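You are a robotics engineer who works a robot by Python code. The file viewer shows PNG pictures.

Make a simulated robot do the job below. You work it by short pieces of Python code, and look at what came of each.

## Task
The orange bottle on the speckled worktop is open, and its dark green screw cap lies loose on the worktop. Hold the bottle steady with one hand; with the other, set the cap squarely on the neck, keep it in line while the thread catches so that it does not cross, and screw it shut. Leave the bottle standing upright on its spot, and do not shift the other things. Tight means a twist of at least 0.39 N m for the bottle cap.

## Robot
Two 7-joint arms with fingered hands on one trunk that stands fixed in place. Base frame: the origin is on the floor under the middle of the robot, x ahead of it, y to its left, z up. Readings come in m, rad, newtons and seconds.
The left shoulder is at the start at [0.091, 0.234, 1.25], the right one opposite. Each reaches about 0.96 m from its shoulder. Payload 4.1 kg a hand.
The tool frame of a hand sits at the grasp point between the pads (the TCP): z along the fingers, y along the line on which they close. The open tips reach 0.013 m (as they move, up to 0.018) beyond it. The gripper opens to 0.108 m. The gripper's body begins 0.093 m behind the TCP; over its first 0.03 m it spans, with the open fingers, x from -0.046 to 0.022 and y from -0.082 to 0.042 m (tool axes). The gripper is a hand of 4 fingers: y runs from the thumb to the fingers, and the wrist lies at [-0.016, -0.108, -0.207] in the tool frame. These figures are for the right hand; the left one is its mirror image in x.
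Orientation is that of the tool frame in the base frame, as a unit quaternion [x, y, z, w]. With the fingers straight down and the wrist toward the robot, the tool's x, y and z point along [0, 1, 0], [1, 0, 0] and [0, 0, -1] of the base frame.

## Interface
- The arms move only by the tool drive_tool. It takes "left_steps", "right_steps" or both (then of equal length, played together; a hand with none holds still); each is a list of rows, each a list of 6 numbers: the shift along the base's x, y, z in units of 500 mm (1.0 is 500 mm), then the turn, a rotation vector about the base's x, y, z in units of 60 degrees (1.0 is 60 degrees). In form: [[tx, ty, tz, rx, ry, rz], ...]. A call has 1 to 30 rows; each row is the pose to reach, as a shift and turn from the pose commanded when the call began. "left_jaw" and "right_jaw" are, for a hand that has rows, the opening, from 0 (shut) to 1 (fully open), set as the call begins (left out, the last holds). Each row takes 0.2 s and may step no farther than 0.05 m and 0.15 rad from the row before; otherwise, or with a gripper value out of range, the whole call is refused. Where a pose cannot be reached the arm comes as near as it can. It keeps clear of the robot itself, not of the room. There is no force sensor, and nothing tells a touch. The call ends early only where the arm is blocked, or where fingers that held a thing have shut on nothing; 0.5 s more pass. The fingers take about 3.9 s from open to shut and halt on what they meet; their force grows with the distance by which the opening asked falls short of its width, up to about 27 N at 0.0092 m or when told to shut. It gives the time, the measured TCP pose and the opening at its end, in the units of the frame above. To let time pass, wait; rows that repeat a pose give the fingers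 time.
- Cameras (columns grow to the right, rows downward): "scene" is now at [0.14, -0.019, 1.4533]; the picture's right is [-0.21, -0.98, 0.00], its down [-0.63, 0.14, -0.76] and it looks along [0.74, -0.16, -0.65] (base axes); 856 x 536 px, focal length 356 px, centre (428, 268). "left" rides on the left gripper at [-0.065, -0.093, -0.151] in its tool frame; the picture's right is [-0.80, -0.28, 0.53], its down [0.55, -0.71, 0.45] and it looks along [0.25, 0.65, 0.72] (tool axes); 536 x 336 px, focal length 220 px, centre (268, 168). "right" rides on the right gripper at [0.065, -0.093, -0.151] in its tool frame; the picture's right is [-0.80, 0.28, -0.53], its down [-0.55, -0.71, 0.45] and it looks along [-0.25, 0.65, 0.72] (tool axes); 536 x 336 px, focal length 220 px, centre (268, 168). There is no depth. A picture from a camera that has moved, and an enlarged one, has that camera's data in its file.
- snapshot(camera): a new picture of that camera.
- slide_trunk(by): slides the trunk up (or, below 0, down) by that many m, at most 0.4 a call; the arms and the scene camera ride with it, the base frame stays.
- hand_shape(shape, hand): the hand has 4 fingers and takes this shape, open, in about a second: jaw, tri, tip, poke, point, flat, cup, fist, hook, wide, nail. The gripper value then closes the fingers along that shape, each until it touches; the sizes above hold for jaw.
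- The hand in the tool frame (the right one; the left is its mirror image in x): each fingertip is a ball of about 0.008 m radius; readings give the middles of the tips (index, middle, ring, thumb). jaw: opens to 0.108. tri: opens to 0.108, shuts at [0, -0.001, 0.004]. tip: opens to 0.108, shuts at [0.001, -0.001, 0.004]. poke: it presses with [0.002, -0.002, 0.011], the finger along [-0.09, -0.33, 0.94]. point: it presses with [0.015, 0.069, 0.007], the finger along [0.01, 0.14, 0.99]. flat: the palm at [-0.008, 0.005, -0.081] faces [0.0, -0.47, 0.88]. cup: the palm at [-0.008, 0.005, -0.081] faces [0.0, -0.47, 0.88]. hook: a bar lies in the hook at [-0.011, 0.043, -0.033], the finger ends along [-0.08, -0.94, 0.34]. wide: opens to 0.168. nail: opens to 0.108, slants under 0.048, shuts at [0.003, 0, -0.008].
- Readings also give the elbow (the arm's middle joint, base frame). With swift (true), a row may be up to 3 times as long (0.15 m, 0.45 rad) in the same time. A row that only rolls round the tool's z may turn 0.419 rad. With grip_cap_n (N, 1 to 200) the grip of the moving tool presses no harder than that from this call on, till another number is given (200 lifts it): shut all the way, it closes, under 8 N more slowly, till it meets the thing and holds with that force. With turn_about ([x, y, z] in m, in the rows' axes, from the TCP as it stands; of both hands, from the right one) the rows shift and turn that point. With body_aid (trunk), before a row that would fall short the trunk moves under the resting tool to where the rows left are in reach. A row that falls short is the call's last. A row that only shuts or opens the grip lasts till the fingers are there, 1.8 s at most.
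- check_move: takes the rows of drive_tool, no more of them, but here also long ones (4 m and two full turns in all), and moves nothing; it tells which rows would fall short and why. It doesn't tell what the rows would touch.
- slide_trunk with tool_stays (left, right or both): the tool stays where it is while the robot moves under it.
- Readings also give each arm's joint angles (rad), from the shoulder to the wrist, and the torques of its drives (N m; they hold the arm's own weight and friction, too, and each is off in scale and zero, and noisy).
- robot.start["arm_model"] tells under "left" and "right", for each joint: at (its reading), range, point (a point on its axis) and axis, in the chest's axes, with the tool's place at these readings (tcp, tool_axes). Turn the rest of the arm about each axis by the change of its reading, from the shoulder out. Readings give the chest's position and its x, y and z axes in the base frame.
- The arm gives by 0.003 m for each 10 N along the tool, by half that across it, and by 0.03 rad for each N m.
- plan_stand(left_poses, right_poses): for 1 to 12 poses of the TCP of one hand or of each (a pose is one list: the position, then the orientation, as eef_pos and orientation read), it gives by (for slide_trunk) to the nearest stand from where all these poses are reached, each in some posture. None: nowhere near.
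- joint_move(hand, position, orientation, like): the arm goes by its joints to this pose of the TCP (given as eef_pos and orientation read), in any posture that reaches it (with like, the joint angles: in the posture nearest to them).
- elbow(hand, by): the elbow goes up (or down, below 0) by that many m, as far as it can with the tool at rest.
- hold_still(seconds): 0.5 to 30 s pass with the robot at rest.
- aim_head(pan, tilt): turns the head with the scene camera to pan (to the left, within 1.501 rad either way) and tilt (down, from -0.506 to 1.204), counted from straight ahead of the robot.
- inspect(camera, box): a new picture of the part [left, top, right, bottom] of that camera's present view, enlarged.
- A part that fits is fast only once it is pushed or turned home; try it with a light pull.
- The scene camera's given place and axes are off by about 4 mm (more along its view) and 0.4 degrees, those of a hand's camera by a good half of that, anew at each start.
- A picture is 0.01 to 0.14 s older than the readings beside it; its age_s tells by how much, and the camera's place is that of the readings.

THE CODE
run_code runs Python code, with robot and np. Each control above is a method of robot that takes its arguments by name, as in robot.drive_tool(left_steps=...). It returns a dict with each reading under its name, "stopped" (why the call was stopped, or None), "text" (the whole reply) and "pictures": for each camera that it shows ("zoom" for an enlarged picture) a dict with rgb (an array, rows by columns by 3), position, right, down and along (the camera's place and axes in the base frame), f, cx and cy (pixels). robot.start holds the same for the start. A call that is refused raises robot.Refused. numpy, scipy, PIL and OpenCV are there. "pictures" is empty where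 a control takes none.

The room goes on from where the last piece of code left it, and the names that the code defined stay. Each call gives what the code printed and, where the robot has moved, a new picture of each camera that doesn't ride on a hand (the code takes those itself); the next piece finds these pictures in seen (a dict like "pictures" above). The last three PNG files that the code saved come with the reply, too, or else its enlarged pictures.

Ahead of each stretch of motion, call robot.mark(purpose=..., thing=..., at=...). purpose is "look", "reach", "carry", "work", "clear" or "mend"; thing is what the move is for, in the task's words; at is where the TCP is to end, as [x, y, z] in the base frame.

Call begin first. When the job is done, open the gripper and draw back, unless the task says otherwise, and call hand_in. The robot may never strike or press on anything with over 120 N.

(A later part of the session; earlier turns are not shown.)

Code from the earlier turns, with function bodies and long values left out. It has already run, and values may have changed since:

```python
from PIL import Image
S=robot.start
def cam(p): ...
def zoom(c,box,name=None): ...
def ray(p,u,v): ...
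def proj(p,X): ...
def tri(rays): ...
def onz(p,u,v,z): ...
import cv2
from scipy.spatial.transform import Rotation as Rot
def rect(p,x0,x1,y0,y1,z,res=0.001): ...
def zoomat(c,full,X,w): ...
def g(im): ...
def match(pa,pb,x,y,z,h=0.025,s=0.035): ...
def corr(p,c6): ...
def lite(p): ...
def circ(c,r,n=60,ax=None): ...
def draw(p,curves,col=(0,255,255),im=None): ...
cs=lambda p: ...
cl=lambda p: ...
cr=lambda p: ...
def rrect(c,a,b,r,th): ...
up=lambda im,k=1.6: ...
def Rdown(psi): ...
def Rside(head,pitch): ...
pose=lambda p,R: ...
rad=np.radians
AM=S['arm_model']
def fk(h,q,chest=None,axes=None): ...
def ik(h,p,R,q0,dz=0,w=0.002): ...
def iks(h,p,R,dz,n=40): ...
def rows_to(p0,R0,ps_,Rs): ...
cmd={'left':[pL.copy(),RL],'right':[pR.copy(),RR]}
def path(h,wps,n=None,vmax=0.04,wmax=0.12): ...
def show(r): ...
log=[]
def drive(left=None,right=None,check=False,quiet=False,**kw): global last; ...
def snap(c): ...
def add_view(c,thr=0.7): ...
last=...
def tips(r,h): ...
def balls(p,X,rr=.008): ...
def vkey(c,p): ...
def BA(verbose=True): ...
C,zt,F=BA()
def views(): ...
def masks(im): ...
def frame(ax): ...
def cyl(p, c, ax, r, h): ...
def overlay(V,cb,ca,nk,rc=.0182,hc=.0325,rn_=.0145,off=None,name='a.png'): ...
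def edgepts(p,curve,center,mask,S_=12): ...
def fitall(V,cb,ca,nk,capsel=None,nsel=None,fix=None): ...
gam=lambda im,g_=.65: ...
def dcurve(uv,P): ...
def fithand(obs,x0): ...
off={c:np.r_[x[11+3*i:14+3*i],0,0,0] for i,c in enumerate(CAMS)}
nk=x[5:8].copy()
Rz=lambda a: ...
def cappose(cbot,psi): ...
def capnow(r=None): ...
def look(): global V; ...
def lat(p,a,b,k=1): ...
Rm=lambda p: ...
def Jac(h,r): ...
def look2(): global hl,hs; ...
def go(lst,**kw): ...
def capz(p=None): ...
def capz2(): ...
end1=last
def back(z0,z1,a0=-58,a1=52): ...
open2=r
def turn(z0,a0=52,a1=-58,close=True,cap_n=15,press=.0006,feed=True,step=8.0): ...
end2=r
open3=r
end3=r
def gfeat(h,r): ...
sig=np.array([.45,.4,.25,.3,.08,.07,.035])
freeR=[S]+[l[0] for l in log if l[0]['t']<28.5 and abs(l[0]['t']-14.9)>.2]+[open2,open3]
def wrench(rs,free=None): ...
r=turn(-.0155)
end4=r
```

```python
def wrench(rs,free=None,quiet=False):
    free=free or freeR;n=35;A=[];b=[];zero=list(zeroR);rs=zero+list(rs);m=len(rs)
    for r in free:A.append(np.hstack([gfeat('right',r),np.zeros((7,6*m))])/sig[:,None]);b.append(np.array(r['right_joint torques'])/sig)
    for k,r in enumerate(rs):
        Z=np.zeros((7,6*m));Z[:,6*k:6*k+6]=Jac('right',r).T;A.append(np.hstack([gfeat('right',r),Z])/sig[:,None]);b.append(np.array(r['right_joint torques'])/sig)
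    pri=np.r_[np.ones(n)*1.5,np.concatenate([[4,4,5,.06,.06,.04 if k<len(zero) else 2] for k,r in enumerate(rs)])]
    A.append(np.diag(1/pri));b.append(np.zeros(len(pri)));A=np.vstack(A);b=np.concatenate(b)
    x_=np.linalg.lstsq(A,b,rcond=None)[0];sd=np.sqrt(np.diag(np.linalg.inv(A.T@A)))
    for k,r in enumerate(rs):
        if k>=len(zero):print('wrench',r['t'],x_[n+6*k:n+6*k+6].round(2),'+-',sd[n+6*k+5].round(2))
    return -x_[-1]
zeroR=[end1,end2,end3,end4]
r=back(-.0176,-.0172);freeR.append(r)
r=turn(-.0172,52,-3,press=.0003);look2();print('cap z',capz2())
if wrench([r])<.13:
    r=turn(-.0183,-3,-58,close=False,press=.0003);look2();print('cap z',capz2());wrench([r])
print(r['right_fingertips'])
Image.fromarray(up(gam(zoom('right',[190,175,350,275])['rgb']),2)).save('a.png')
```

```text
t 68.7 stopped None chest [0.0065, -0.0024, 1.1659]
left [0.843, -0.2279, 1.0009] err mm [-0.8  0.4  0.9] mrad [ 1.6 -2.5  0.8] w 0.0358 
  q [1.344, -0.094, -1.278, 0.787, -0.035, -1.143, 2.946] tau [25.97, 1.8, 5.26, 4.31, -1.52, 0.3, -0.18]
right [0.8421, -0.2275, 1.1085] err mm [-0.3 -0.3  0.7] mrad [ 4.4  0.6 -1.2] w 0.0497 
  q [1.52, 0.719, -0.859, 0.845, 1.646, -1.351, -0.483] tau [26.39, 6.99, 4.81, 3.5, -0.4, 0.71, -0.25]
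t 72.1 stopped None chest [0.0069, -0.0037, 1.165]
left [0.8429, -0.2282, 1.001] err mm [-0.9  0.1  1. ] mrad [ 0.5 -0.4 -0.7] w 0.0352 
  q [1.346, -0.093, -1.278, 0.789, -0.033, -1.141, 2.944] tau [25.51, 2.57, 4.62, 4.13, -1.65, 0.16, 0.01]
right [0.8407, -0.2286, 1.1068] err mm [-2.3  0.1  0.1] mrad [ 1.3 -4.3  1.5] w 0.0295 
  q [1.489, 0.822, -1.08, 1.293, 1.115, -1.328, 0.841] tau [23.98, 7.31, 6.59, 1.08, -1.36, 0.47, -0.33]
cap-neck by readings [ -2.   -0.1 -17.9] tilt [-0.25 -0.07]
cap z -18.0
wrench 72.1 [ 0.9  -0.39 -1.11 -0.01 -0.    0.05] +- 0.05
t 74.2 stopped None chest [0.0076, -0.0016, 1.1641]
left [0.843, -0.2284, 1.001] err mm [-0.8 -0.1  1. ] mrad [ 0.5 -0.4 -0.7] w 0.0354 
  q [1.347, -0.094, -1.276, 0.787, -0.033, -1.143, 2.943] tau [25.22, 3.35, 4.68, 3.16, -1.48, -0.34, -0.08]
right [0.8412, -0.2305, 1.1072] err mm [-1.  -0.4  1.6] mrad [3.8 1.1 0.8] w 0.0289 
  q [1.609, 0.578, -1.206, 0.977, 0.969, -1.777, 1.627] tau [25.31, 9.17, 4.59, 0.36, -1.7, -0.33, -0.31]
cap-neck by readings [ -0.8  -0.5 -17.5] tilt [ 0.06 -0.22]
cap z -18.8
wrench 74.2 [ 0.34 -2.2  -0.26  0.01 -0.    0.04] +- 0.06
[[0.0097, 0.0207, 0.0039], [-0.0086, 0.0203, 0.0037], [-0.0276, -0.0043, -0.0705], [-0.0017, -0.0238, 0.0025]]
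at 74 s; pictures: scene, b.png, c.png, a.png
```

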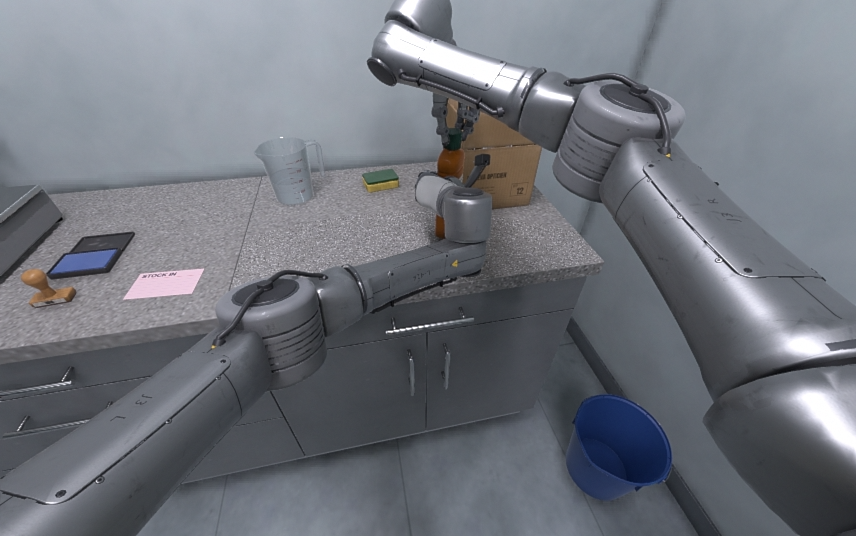

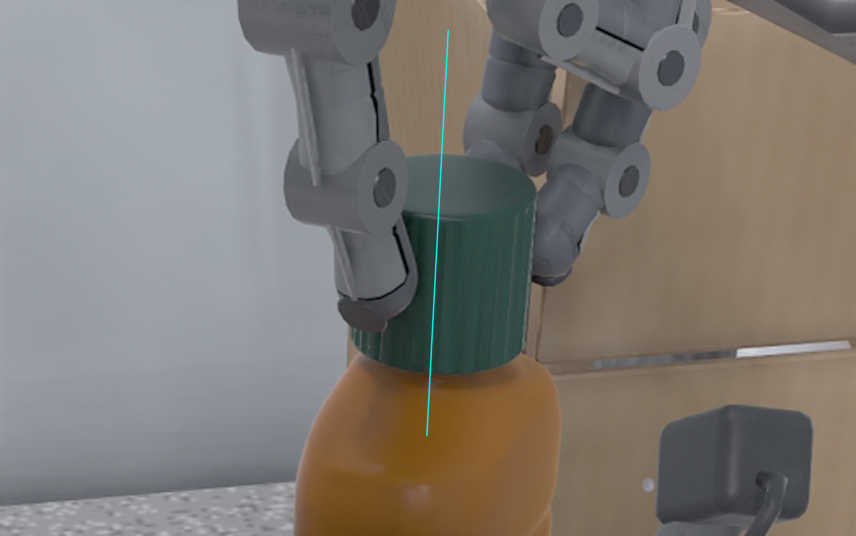

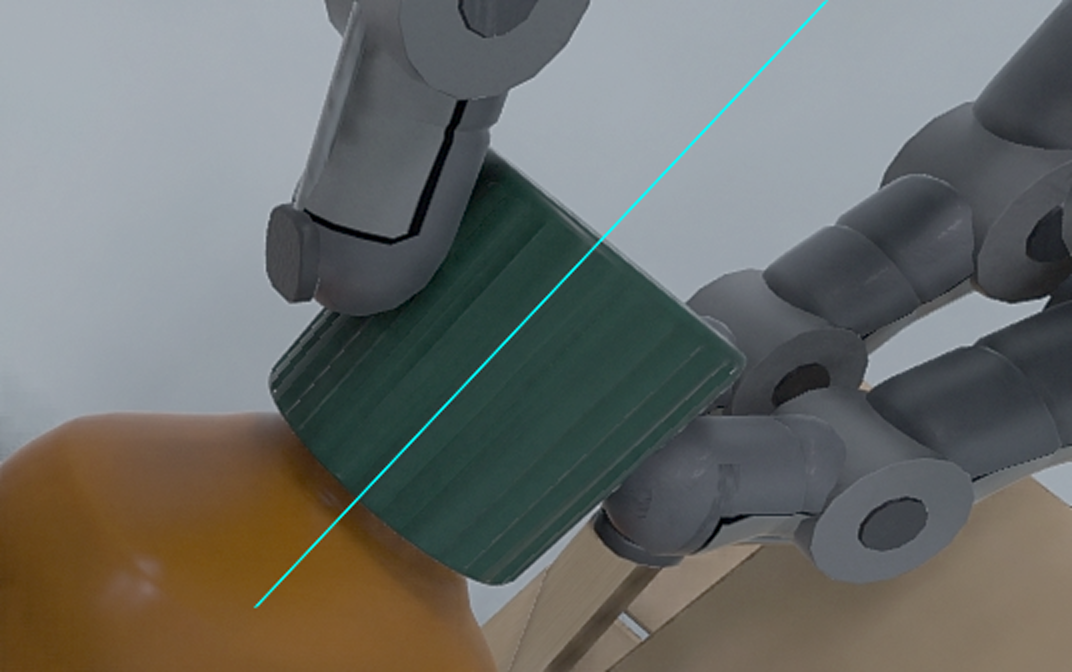

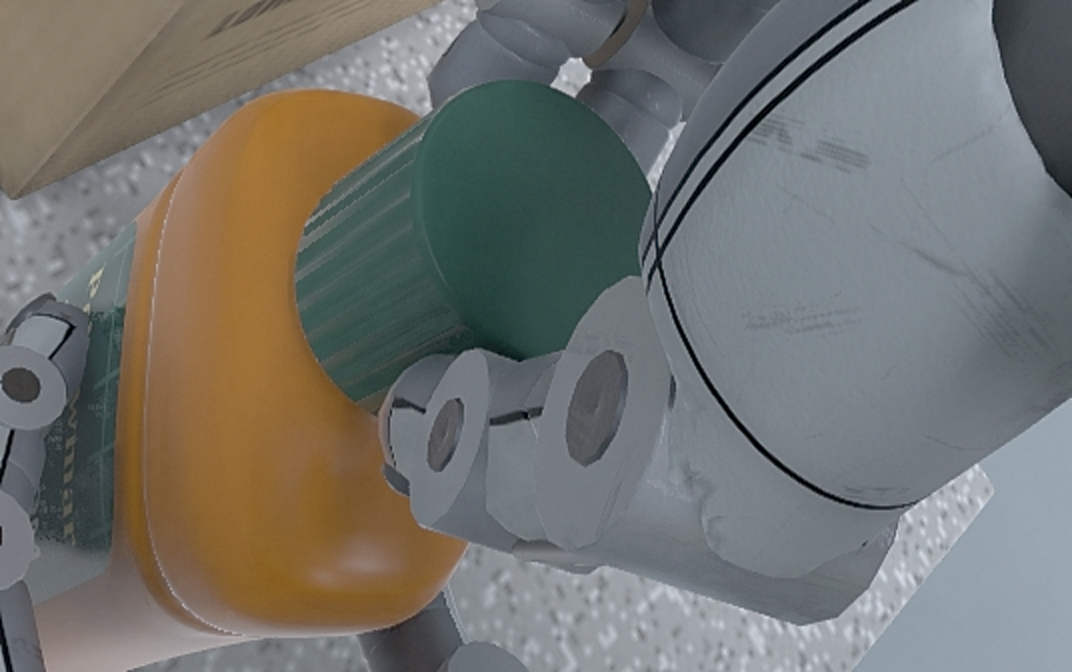

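```python
zeroR+= [log[-2][0],log[-1][0]]
cen=nk+np.array([.0005,0,.0003])
r=back(-.0193,-.019);freeR.append(r)
r=turn(-.019,52,-3,press=.0003);look2();print('cap z',capz2())
if wrench([r])<.11:
    r=turn(-.0201,-3,-58,close=False,press=.0002);look2();print('cap z',capz2());wrench([r])
print(r['right_fingertips'])
Image.fromarray(up(gam(zoom('right',[190,175,350,275])['rgb']),2)).save('a.png')
```

```text
t 78.9 stopped None chest [0.0076, -0.0021, 1.1638]
left [0.843, -0.2278, 1.0009] err mm [-0.8  0.5  0.9] mrad [2.4 0.1 0.9] w 0.0354 
  q [1.346, -0.093, -1.274, 0.792, -0.033, -1.147, 2.943] tau [26.04, 1.29, 4.06, 4.82, -1.82, 0.54, -0.2]
right [0.842, -0.2261, 1.1066] err mm [-0.7  0.9  0.6] mrad [3.2 3.1 1.4] w 0.0496 
  q [1.527, 0.717, -0.873, 0.834, 1.66, -1.349, -0.489] tau [26.2, 7.11, 4.72, 3.26, -0.38, 0.62, -0.26]
t 83.0 stopped None chest [0.0075, -0.0021, 1.1638]
left [0.8434, -0.2281, 1.0008] err mm [-0.4  0.2  0.8] mrad [-0.6 -0.1  0.9] w 0.0353 
  q [1.347, -0.093, -1.274, 0.789, -0.033, -1.141, 2.943] tau [25.76, 1.47, 4.83, 3.73, -1.61, 0.11, -0.25]
right [0.8437, -0.2281, 1.1055] err mm [0.4 0.4 0.6] mrad [-2.9 -2.8  1.5] w 0.0278 
  q [1.511, 0.833, -1.127, 1.293, 1.14, -1.304, 0.853] tau [24.02, 7.4, 7.02, 0.45, -1.46, 0.61, -0.32]
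cap-neck by readings [  0.9   0.3 -19.2] tilt [-0.16  0.17]
cap z -19.35
wrench 83.0 [ 1.64 -0.55 -0.72  0.01  0.    0.06] +- 0.05
t 85.0 stopped None chest [0.0061, -0.0011, 1.1651]
left [0.8433, -0.2277, 1.0009] err mm [-0.5  0.6  0.9] mrad [2.4 0.1 0.9] w 0.0353 
  q [1.346, -0.094, -1.276, 0.787, -0.033, -1.141, 2.944] tau [26.15, 2.12, 4.81, 4.24, -1.44, 0.12, -0.09]
right [0.8424, -0.2292, 1.1044] err mm [-0.1  0.7  0.5] mrad [0.  0.  0.8] w 0.0281 
  q [1.616, 0.574, -1.229, 0.969, 0.981, -1.765, 1.634] tau [25.34, 8.53, 4.77, 0.78, -1.77, -0.06, -0.21]
cap-neck by readings [  0.4   0.7 -20.3] tilt [0. 0.]
cap z -20.1
wrench 85.0 [ 1.29 -1.33 -0.15 -0.01 -0.01 -0.02] +- 0.06
[[0.0089, 0.0196, 0.0041], [-0.0087, 0.0199, 0.0042], [-0.0269, -0.0041, -0.0707], [-0.0024, -0.0245, 0.0028]]
at 85 s; pictures: scene, b.png, c.png, a.png
```

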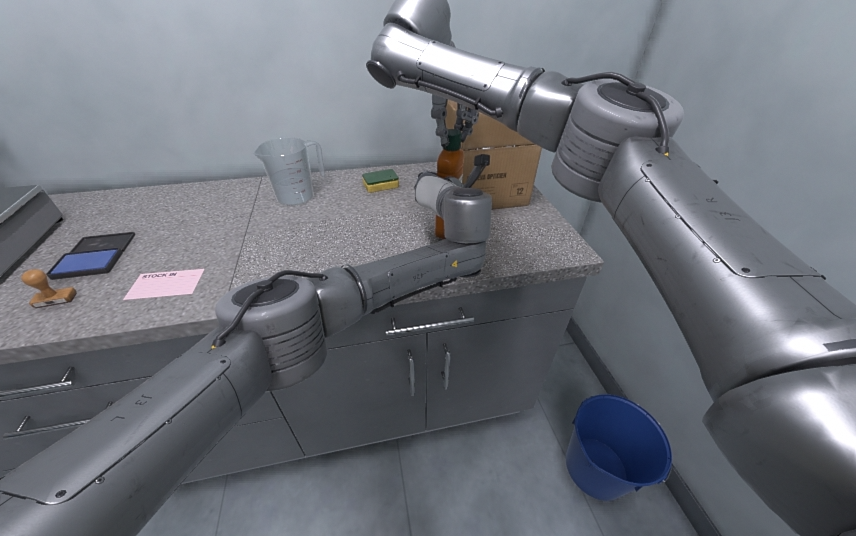

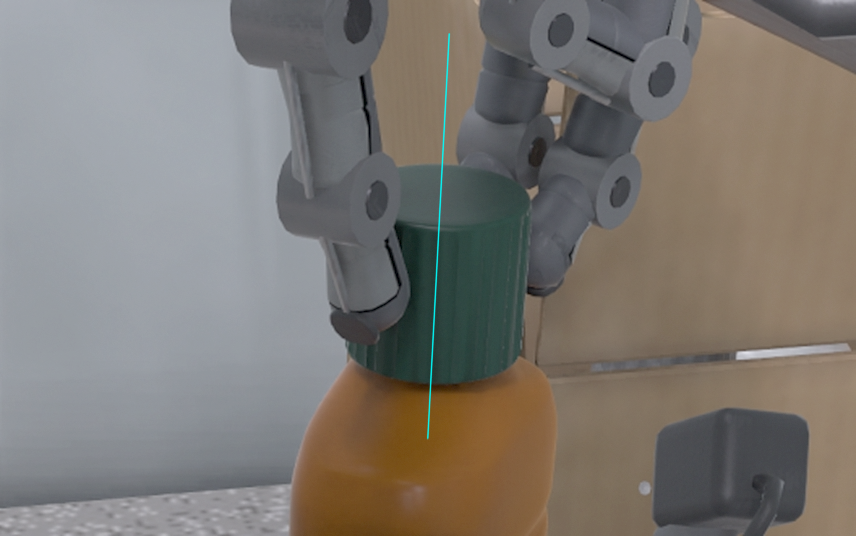

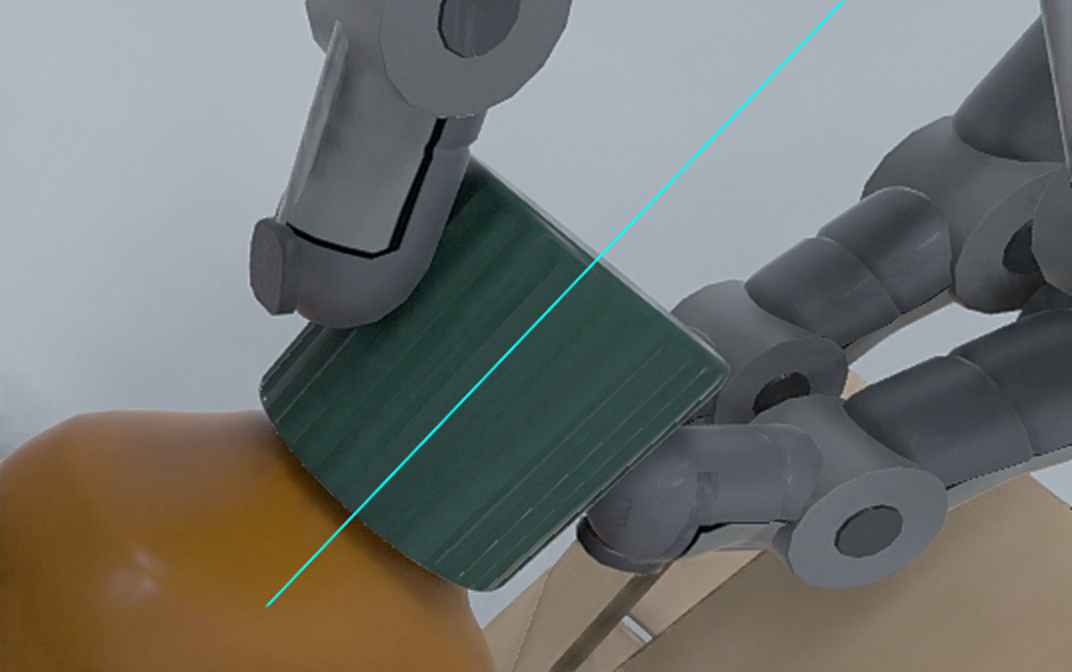

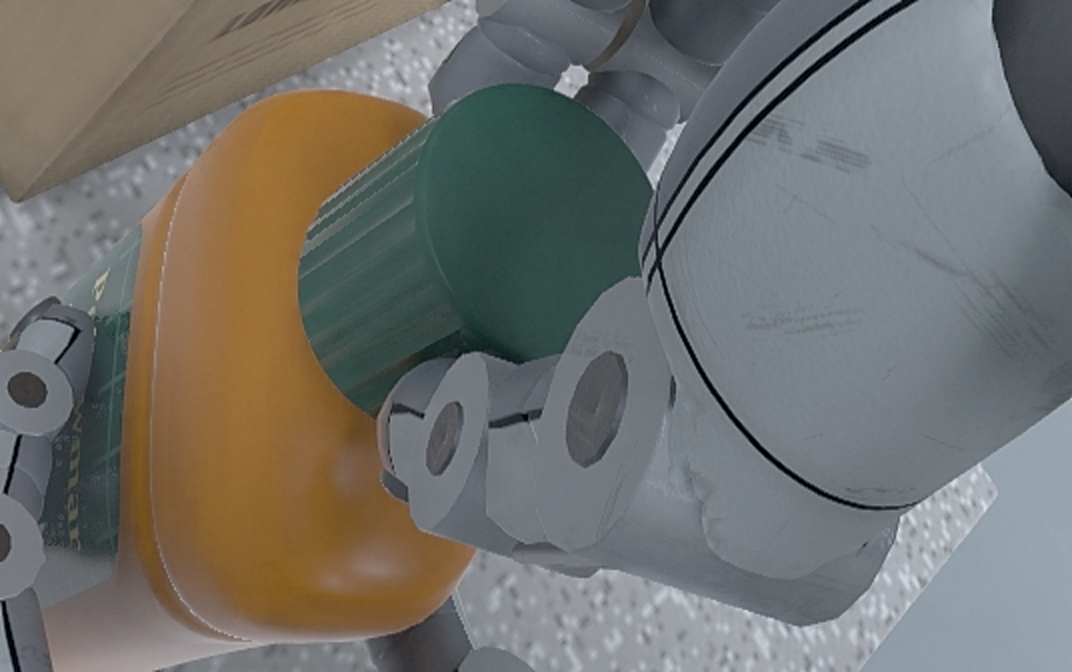

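```python
zeroR+= [log[-2][0],log[-1][0]]
r=back(-.021,-.0208);freeR.append(r)
r=turn(-.0208,52,10,press=.0002,cap_n=200);look2();print('cap z',capz2());psi=10;zc_=-.0216
if wrench([r])<.08:
    r=turn(zc_,10,-15,close=False,press=0,cap_n=200);look2();print('cap z',capz2());wrench([r]);psi=-15;zc_=-.02196
print(r['right_fingertips'])
Image.fromarray(up(gam(zoom('right',[190,175,350,275])['rgb']),2)).save('a.png')
```

```text
t 90.5 stopped None chest [0.0051, -0.0027, 1.1644]
left [0.8431, -0.2278, 1.0009] err mm [-0.7  0.5  0.9] mrad [2.4 0.1 0.9] w 0.0353 
  q [1.346, -0.093, -1.274, 0.791, -0.035, -1.145, 2.944] tau [26.14, 1.75, 4.91, 4.88, -1.67, 0.48, -0.07]
right [0.8436, -0.2287, 1.1042] err mm [ 0.9 -1.7 -0. ] mrad [-0.6  4.4 -1.2] w 0.0497 
  q [1.539, 0.723, -0.911, 0.826, 1.688, -1.335, -0.496] tau [26.13, 6.88, 5.09, 2.74, -0.32, 0.69, -0.32]
t 93.6 stopped None chest [0.0048, -0.0027, 1.1642]
left [0.843, -0.2275, 1.0009] err mm [-0.8  0.8  0.9] mrad [ 0.5 -0.4 -0.7] w 0.0353 
  q [1.344, -0.091, -1.274, 0.792, -0.033, -1.143, 2.943] tau [27.08, 0.88, 4.44, 4.65, -1.79, 0.64, -0.2]
right [0.8426, -0.228, 1.1041] err mm [-0.7  0.1  0.7] mrad [5.6 0.5 4. ] w 0.0228 
  q [1.501, 0.853, -1.101, 1.265, 1.269, -1.213, 0.579] tau [23.79, 6.05, 7.1, 1.73, -0.78, 0.72, -0.19]
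cap-neck by readings [ -0.2   0.2 -20.6] tilt [ 0.03 -0.32]
cap z -20.95
wrench 93.6 [-0.33  1.44 -1.15  0.01 -0.   -0.05] +- 0.05
t 95.8 stopped None chest [0.0062, -0.0015, 1.1629]
left [0.8428, -0.2283, 1.0009] err mm [-1.   0.   0.9] mrad [  3.5  -2.1 -13.6] w 0.0361 
  q [1.344, -0.086, -1.274, 0.799, -0.035, -1.134, 2.939] tau [25.71, 2.47, 5.63, 3.17, -1.66, -0.14, 0.07]
right [0.8422, -0.2285, 1.1038] err mm [-1.1  0.4  0.7] mrad [ 3.2  2.4 15.2] w 0.0229 
  q [1.541, 0.81, -1.187, 1.285, 1.094, -1.375, 1.063] tau [22.59, 6.62, 6.2, -0.18, -1.05, 0.01, 0.05]
cap-neck by readings [ -0.6   0.4 -20.9] tilt [ 0.14 -0.18]
cap z -20.9
wrench 95.8 [ 0.44  0.01 -2.81  0.01  0.01 -0.43] +- 0.05
[[0.0107, 0.0193, 0.0046], [-0.0083, 0.0186, 0.0042], [-0.0268, -0.0052, -0.0709], [-0.0026, -0.0247, 0.0037]]
at 96 s; pictures: scene, b.png, c.png, a.png
```

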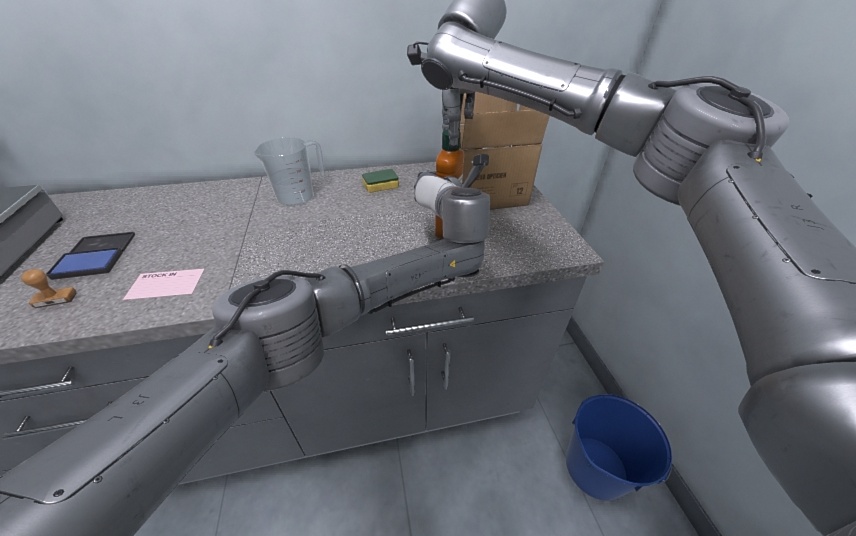

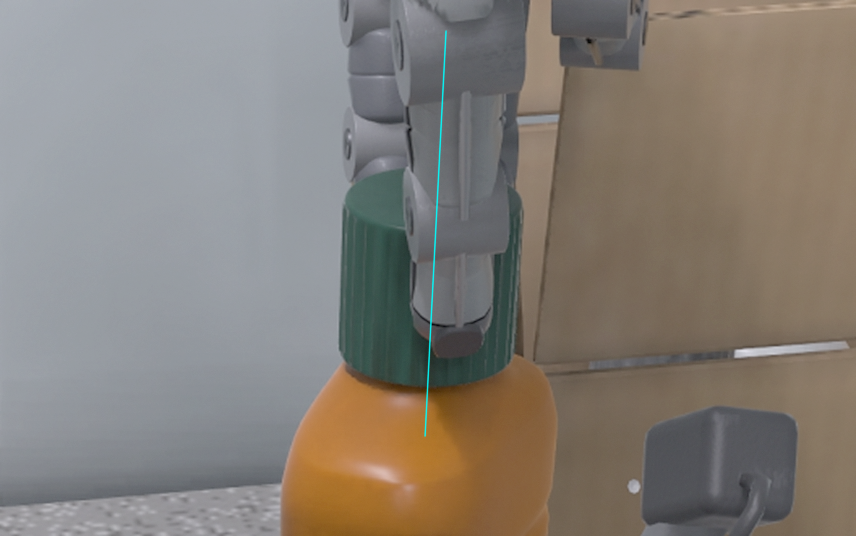

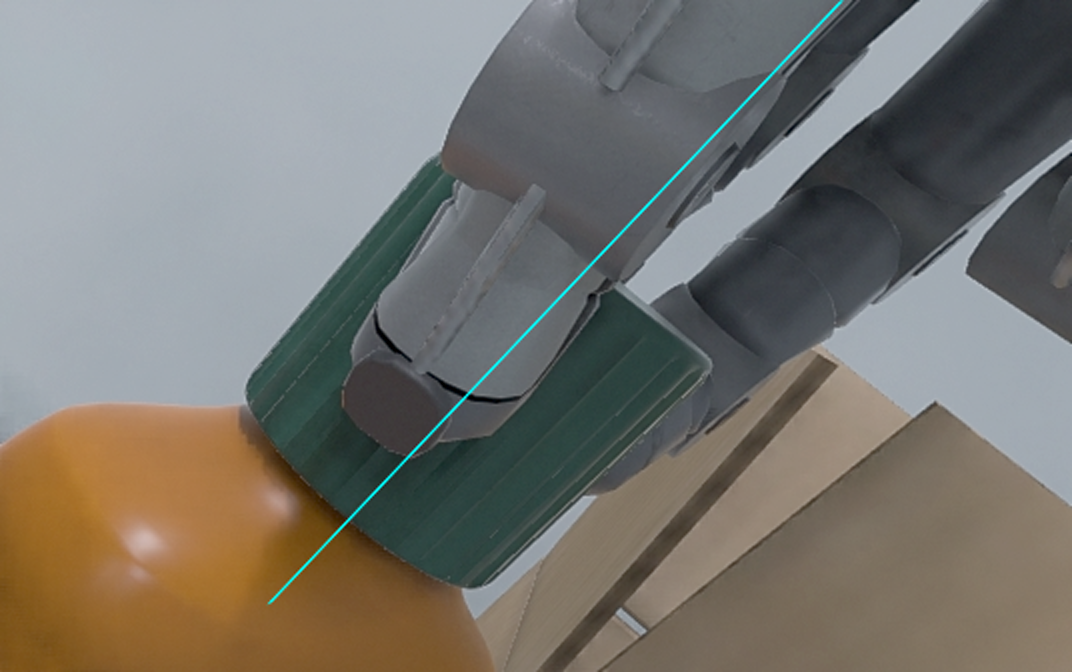

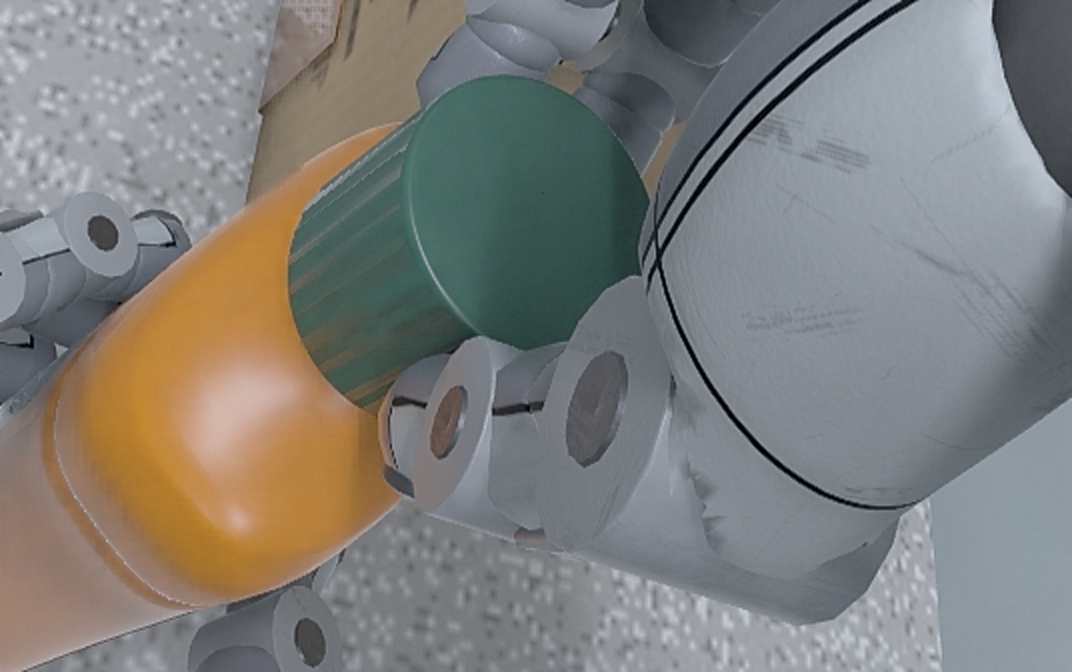

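```python
z1=zoom('right',[130,150,350,288])
r=turn(zc_,-15,-22,close=False,press=0,cap_n=200,feed=False,step=3.5);look2();print('cap z',capz2());wrench([r]);psi=-22
print(r['right_fingertips'],r['left_fingertips'])
z2=zoom('right',[130,150,350,288])
ims=[]
for z_ in (z1,z2):
    p=dict(corr(cr(z_),off['right']));p['rgb']=gam(z_['rgb'])
    ims.append(draw(p,[rrect([nk[0],nk[1],z],.036,.0215,.013,rad(-36.5)) for z in (zt+.004,zt+.166)]))
Image.fromarray(up(np.vstack(ims),1.7)).save('a.png')
```

```text
t 97.0 stopped None chest [0.0064, -0.0013, 1.1628]
left [0.8431, -0.2282, 1.0009] err mm [-0.7  0.1  0.9] mrad [  2.   -1.5 -14.7] w 0.0356 
  q [1.344, -0.084, -1.274, 0.801, -0.035, -1.131, 2.937] tau [26.09, 1.33, 4.78, 4.65, -1.73, 0.04, 0.05]
right [0.8427, -0.2282, 1.104] err mm [-0.5  0.9  0.9] mrad [-1.1 -5.6 14.1] w 0.0226 
  q [1.55, 0.785, -1.199, 1.269, 1.056, -1.438, 1.18] tau [23.86, 7.64, 6.52, -0.12, -1.48, 0.07, 0.17]
cap-neck by readings [  0.1   0.8 -20.7] tilt [-0.32  0.06]
cap z -20.75
wrench 97.0 [ 1.27 -0.27 -1.09  0.01 -0.   -0.54] +- 0.05
[[0.0107, 0.0193, 0.0046], [-0.0086, 0.0191, 0.0038], [-0.0268, -0.0052, -0.0709], [-0.0026, -0.0247, 0.0037]] [[-0.0089, 0.027, 0.0056], [0.0098, 0.0285, 0.0051], [0.027, 0.0279, 0.0003], [0.0018, -0.0278, 0.0024]]
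at 97 s; pictures: scene, b.png, c.png, a.png
```

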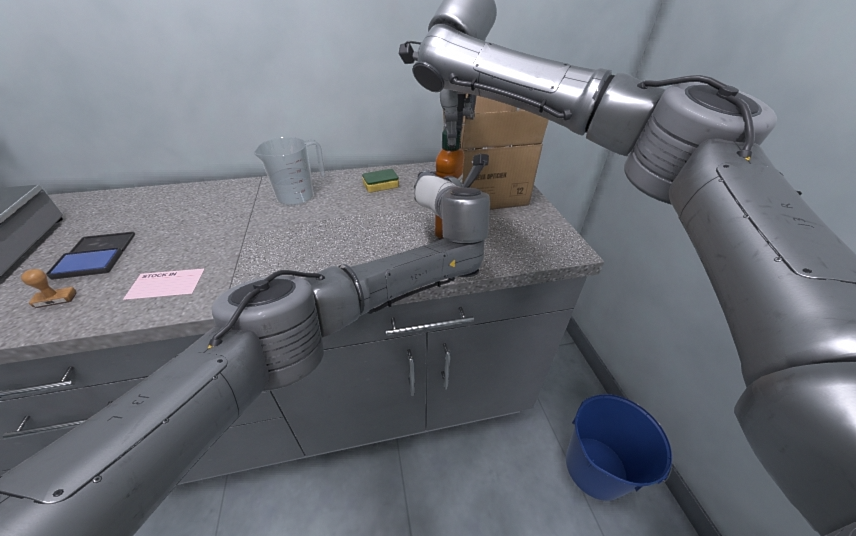

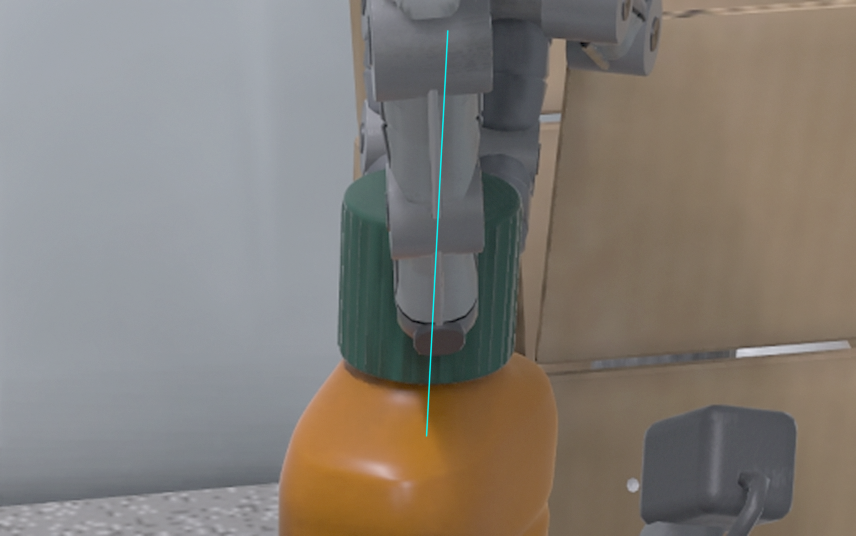

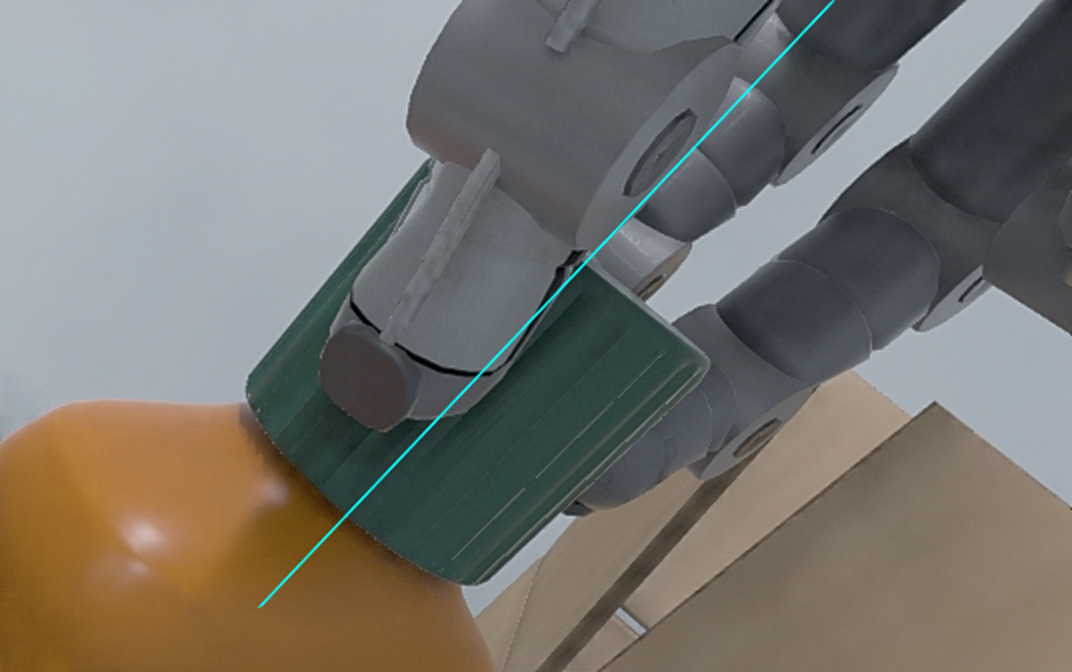

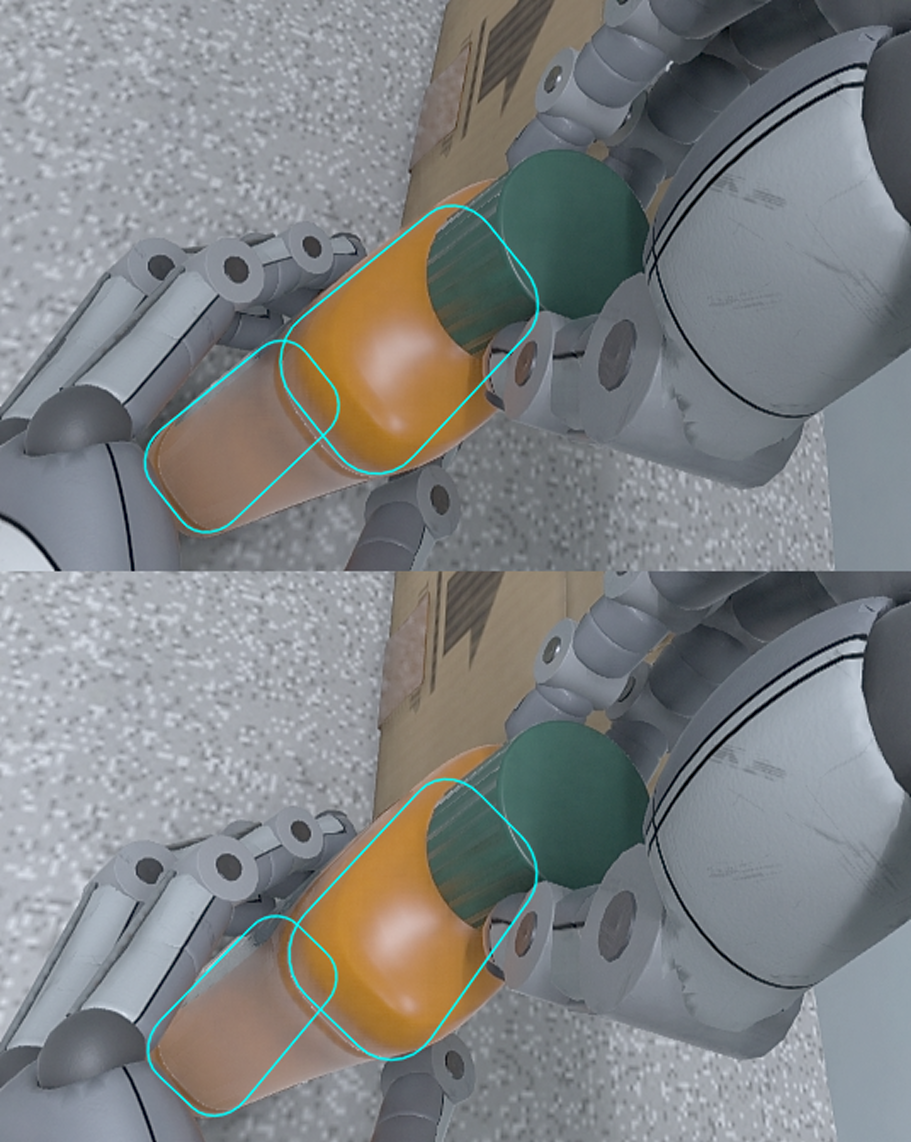

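```python
a_=[cv2.resize(gam(z_['rgb'],.5)[80:220,235:385],None,fx=4,fy=4,interpolation=cv2.INTER_CUBIC) for z_ in (z1,z2)]
Image.fromarray(np.hstack(a_)).save('a.png')
for r_,c_ in log[-14:]:
    print(r_['t'],[round(float((Rot.from_quat(r_[h+'_orientation'])*c_[h][1].inv()).as_rotvec()[2]*1e3),1) for h in ('left','right')],r_['right_joint torques'][6],r_['left_joint torques'][4:],r_['left_joint angles'])
print(Jac('left',last).round(3))
```

```text
48.6 [-0.7, 3.3] -0.27 [-1.8, 0.41, -0.2] [1.347, -0.091, -1.274, 0.794, -0.03, -1.147, 2.943]
53.9 [-2.2, 0.8] -0.18 [-1.18, 0.27, -0.17] [1.349, -0.096, -1.278, 0.784, -0.031, -1.14, 2.944]
59.3 [-2.2, 1.4] -0.3 [-1.78, 0.36, -0.2] [1.346, -0.093, -1.278, 0.789, -0.033, -1.143, 2.946]
64.0 [-2.2, 2.8] -0.23 [-1.74, 0.29, -0.15] [1.347, -0.094, -1.276, 0.789, -0.031, -1.143, 2.944]
68.7 [0.8, -1.2] -0.25 [-1.52, 0.3, -0.18] [1.344, -0.094, -1.278, 0.787, -0.035, -1.143, 2.946]
72.1 [-0.7, 1.5] -0.33 [-1.65, 0.16, 0.01] [1.346, -0.093, -1.278, 0.789, -0.033, -1.141, 2.944]
74.2 [-0.7, 0.8] -0.31 [-1.48, -0.34, -0.08] [1.347, -0.094, -1.276, 0.787, -0.033, -1.143, 2.943]
78.9 [0.9, 1.4] -0.26 [-1.82, 0.54, -0.2] [1.346, -0.093, -1.274, 0.792, -0.033, -1.147, 2.943]
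83.0 [0.9, 1.5] -0.32 [-1.61, 0.11, -0.25] [1.347, -0.093, -1.274, 0.789, -0.033, -1.141, 2.943]
85.0 [0.9, 0.8] -0.21 [-1.44, 0.12, -0.09] [1.346, -0.094, -1.276, 0.787, -0.033, -1.141, 2.944]
90.5 [0.9, -1.2] -0.32 [-1.67, 0.48, -0.07] [1.346, -0.093, -1.274, 0.791, -0.035, -1.145, 2.944]
93.6 [-0.7, 4.0] -0.19 [-1.79, 0.64, -0.2] [1.344, -0.091, -1.274, 0.792, -0.033, -1.143, 2.943]
95.8 [-13.6, 15.2] 0.05 [-1.66, -0.14, 0.07] [1.344, -0.086, -1.274, 0.799, -0.035, -1.134, 2.939]
97.0 [-14.7, 14.1] 0.17 [-1.73, 0.04, 0.05] [1.344, -0.084, -1.274, 0.801, -0.035, -1.131, 2.937]
[[ 0.036  0.478  0.091 -0.3    0.007 -0.034  0.012]
 [-0.228  0.734  0.074 -0.406  0.038 -0.231  0.007]
 [ 0.733  0.112  0.194  0.098 -0.201  0.004  0.039]
 [-0.     0.226 -0.903 -0.323 -0.425 -0.293 -0.956]
 [-0.955 -0.289  0.296  0.01   0.892  0.026 -0.029]
 [-0.297  0.93   0.311 -0.946  0.155 -0.956  0.292]]
at 97 s; pictures: a.png
```

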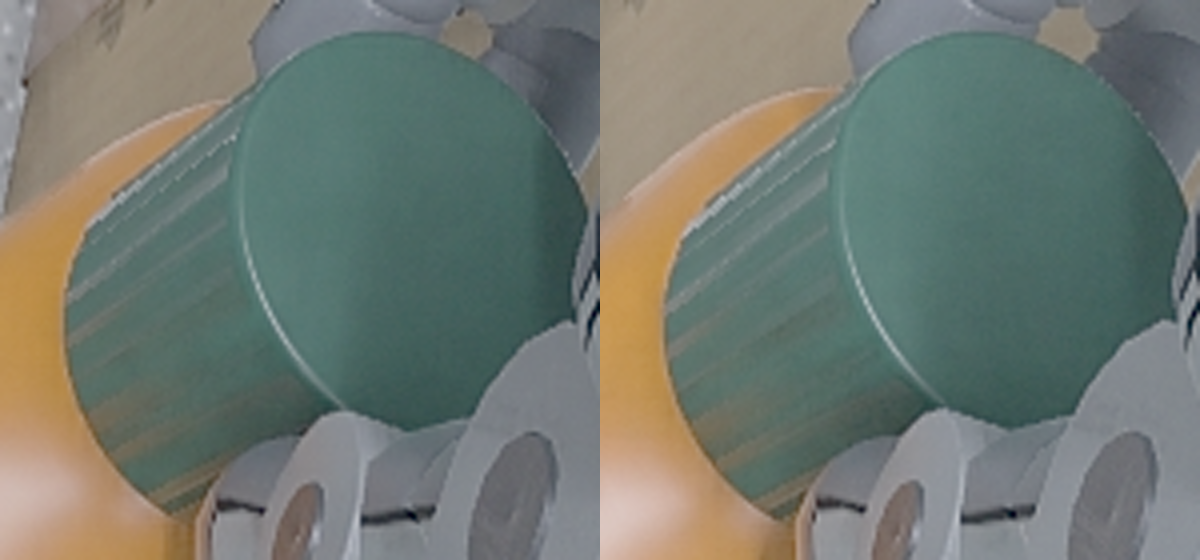

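```python
r=turn(zc_,-22,-31,close=False,press=0,cap_n=200,feed=False,step=4.5);look2();print('cap z',capz2());wrench([r]);psi=-31
print(r['right_fingertips'],r['left_fingertips'])
z3=zoom('right',[130,150,350,288])
p=dict(corr(cr(z3),off['right']));p['rgb']=gam(z3['rgb'])
Image.fromarray(up(draw(p,[rrect([nk[0],nk[1],z],.036,.0215,.013,rad(-36.5)) for z in (zt+.004,zt+.166)]),1.8)).save('b.png')
a_=[cv2.resize(gam(z_['rgb'],.5)[80:220,235:385],None,fx=4,fy=4,interpolation=cv2.INTER_CUBIC) for z_ in (z2,z3)]
Image.fromarray(np.hstack(a_)).save('a.png')
```

```text
t 98.0 stopped None chest [0.0065, -0.0012, 1.1628]
left [0.8427, -0.2284, 1.0014] err mm [-1.1 -0.1  1.4] mrad [  4.1  -0.5 -20.8] w 0.0364 
  q [1.342, -0.084, -1.276, 0.805, -0.035, -1.129, 2.936] tau [25.31, 1.95, 4.99, 3.7, -1.56, -0.15, 0.07]
right [0.8429, -0.2285, 1.1039] err mm [-0.2  0.8  0.8] mrad [ 0.   0.  21.9] w 0.0227 
  q [1.566, 0.745, -1.213, 1.225, 1.03, -1.52, 1.302] tau [23.85, 8.38, 6.13, -0.18, -1.54, -0.19, 0.24]
cap-neck by readings [  0.3   0.8 -20.8] tilt [0. 0.]
cap z -20.65
wrench 98.0 [ 1.01 -0.83 -1.1   0.01 -0.01 -0.64] +- 0.05
[[0.0104, 0.0188, 0.004], [-0.0086, 0.0191, 0.0038], [-0.0268, -0.0052, -0.0709], [-0.0026, -0.0247, 0.0037]] [[-0.01, 0.0267, 0.0045], [0.0098, 0.0285, 0.0051], [0.0259, 0.0279, -0.0004], [0.0018, -0.0278, 0.0024]]
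at 98 s; pictures: scene, c.png, b.png, a.png
```

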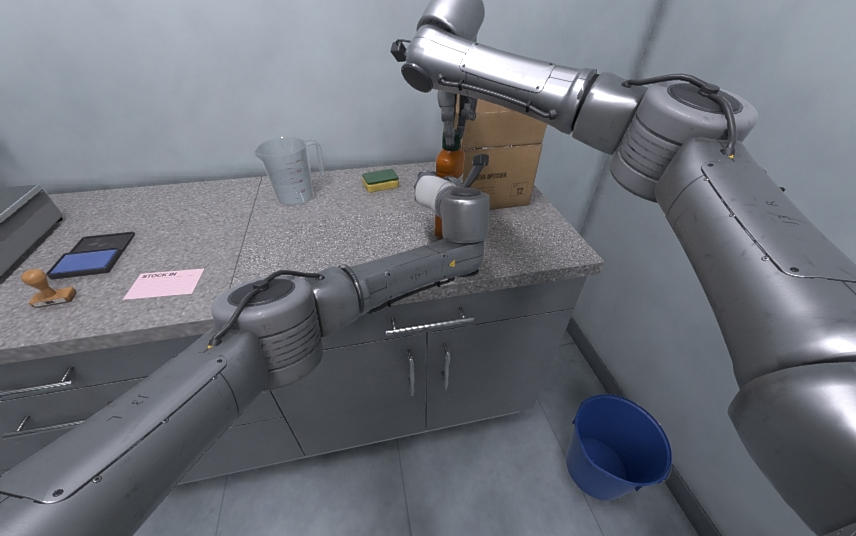

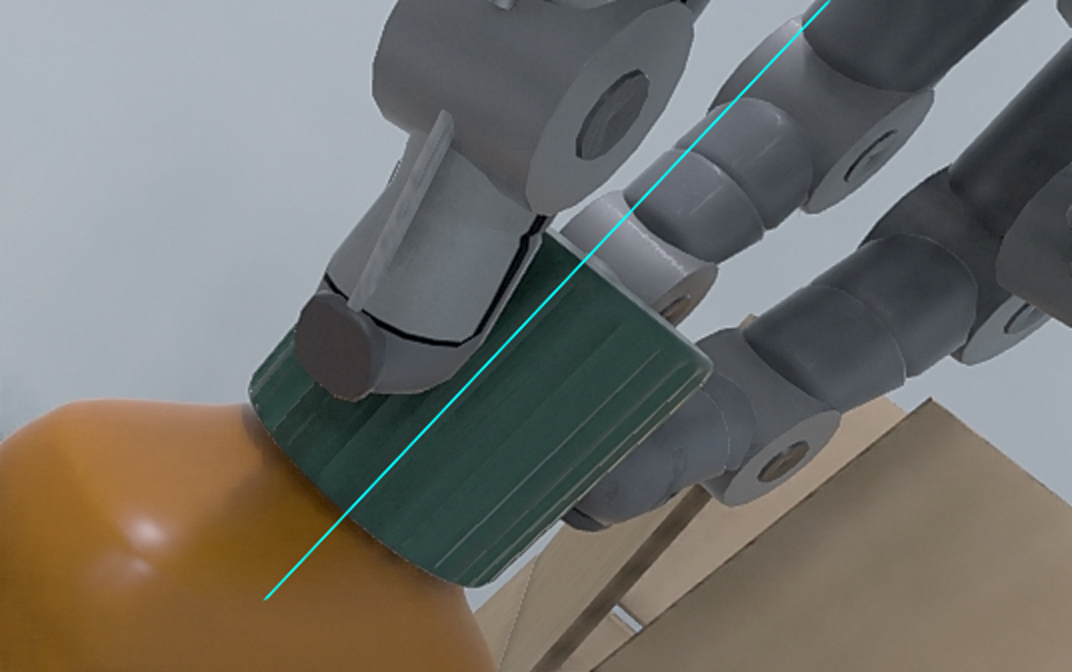

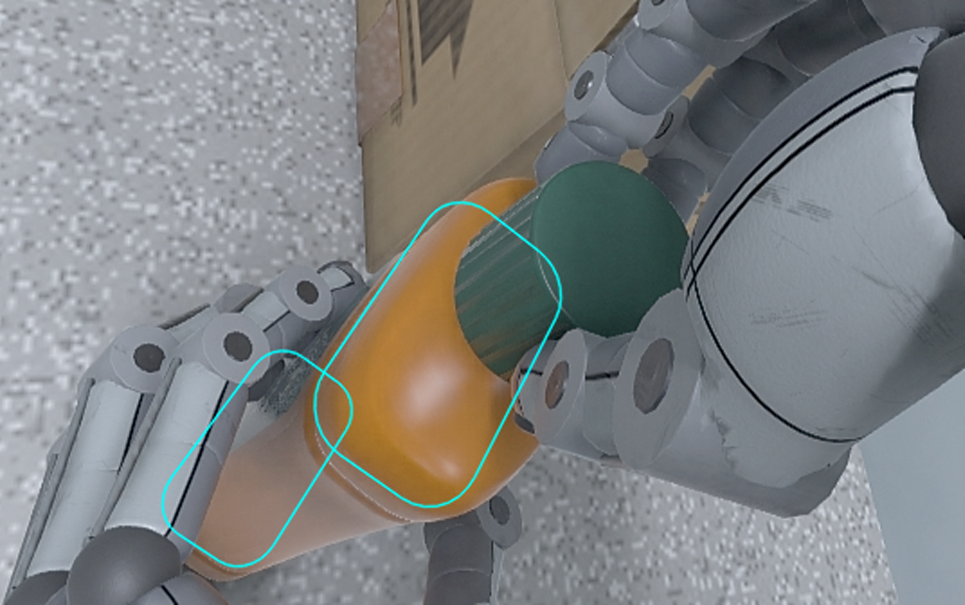

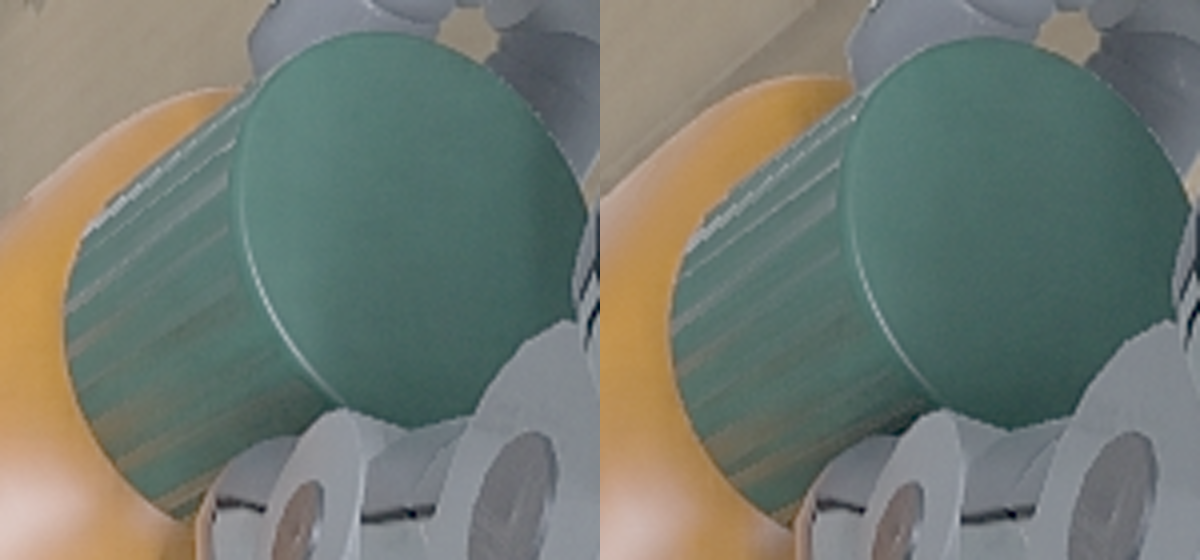

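```python
p0=cmd['right'][0];endR=[.72,-.33,1.25]
t=path('right',[(p0+[0,0,.05],Rdown(rad(-28))),(endR,Rdown(rad(-10)))])
t=(np.vstack([p0,t[0]]),Rot.concatenate([cmd['right'][1]]+list(t[1])))
drive(right=t,check=True)
robot.mark(purpose='clear',thing='dark green screw cap',at=endR)
r=drive(right=t,right_jaw=0.5)
print(r['left_fingertips'])
sC=zoom('scene',[346,115,554,245],'a.png')
Image.fromarray(up(gam(snap('left')['rgb']),2)).save('b.png')
```

```text
every row is in reach
right fingertips at the last pose, as now bent (base frame): [[0.741, -0.323, 1.246], [0.737, -0.342, 1.246], [0.711, -0.356, 1.321], [0.696, -0.328, 1.247]]
t 101.5 stopped None chest [0.0059, -0.0034, 1.1655]
left [0.842, -0.2273, 0.9997] err mm [-1.8  1.  -0.3] mrad [ 1.6 -0.8 -2.2] w 0.0357 
  q [1.344, -0.094, -1.276, 0.787, -0.035, -1.14, 2.944] tau [25.79, 2.4, 5.17, 4.68, -1.68, 0.32, -0.16]
right [0.7196, -0.3313, 1.251] err mm [-0.4 -1.3  1. ] mrad [1.5 1.3 3.2] w 0.0529 
  q [1.621, 1.196, -1.011, 1.625, 1.328, -1.581, 0.934] tau [19.68, 4.43, 7.1, -0.74, -1.18, 0.48, -0.3]
[[-0.0089, 0.0273, 0.0043], [0.0093, 0.027, 0.0042], [0.026, 0.0267, 0.0011], [0.0024, -0.0296, 0.0033]]
at 102 s; pictures: scene, a.png, b.png
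```

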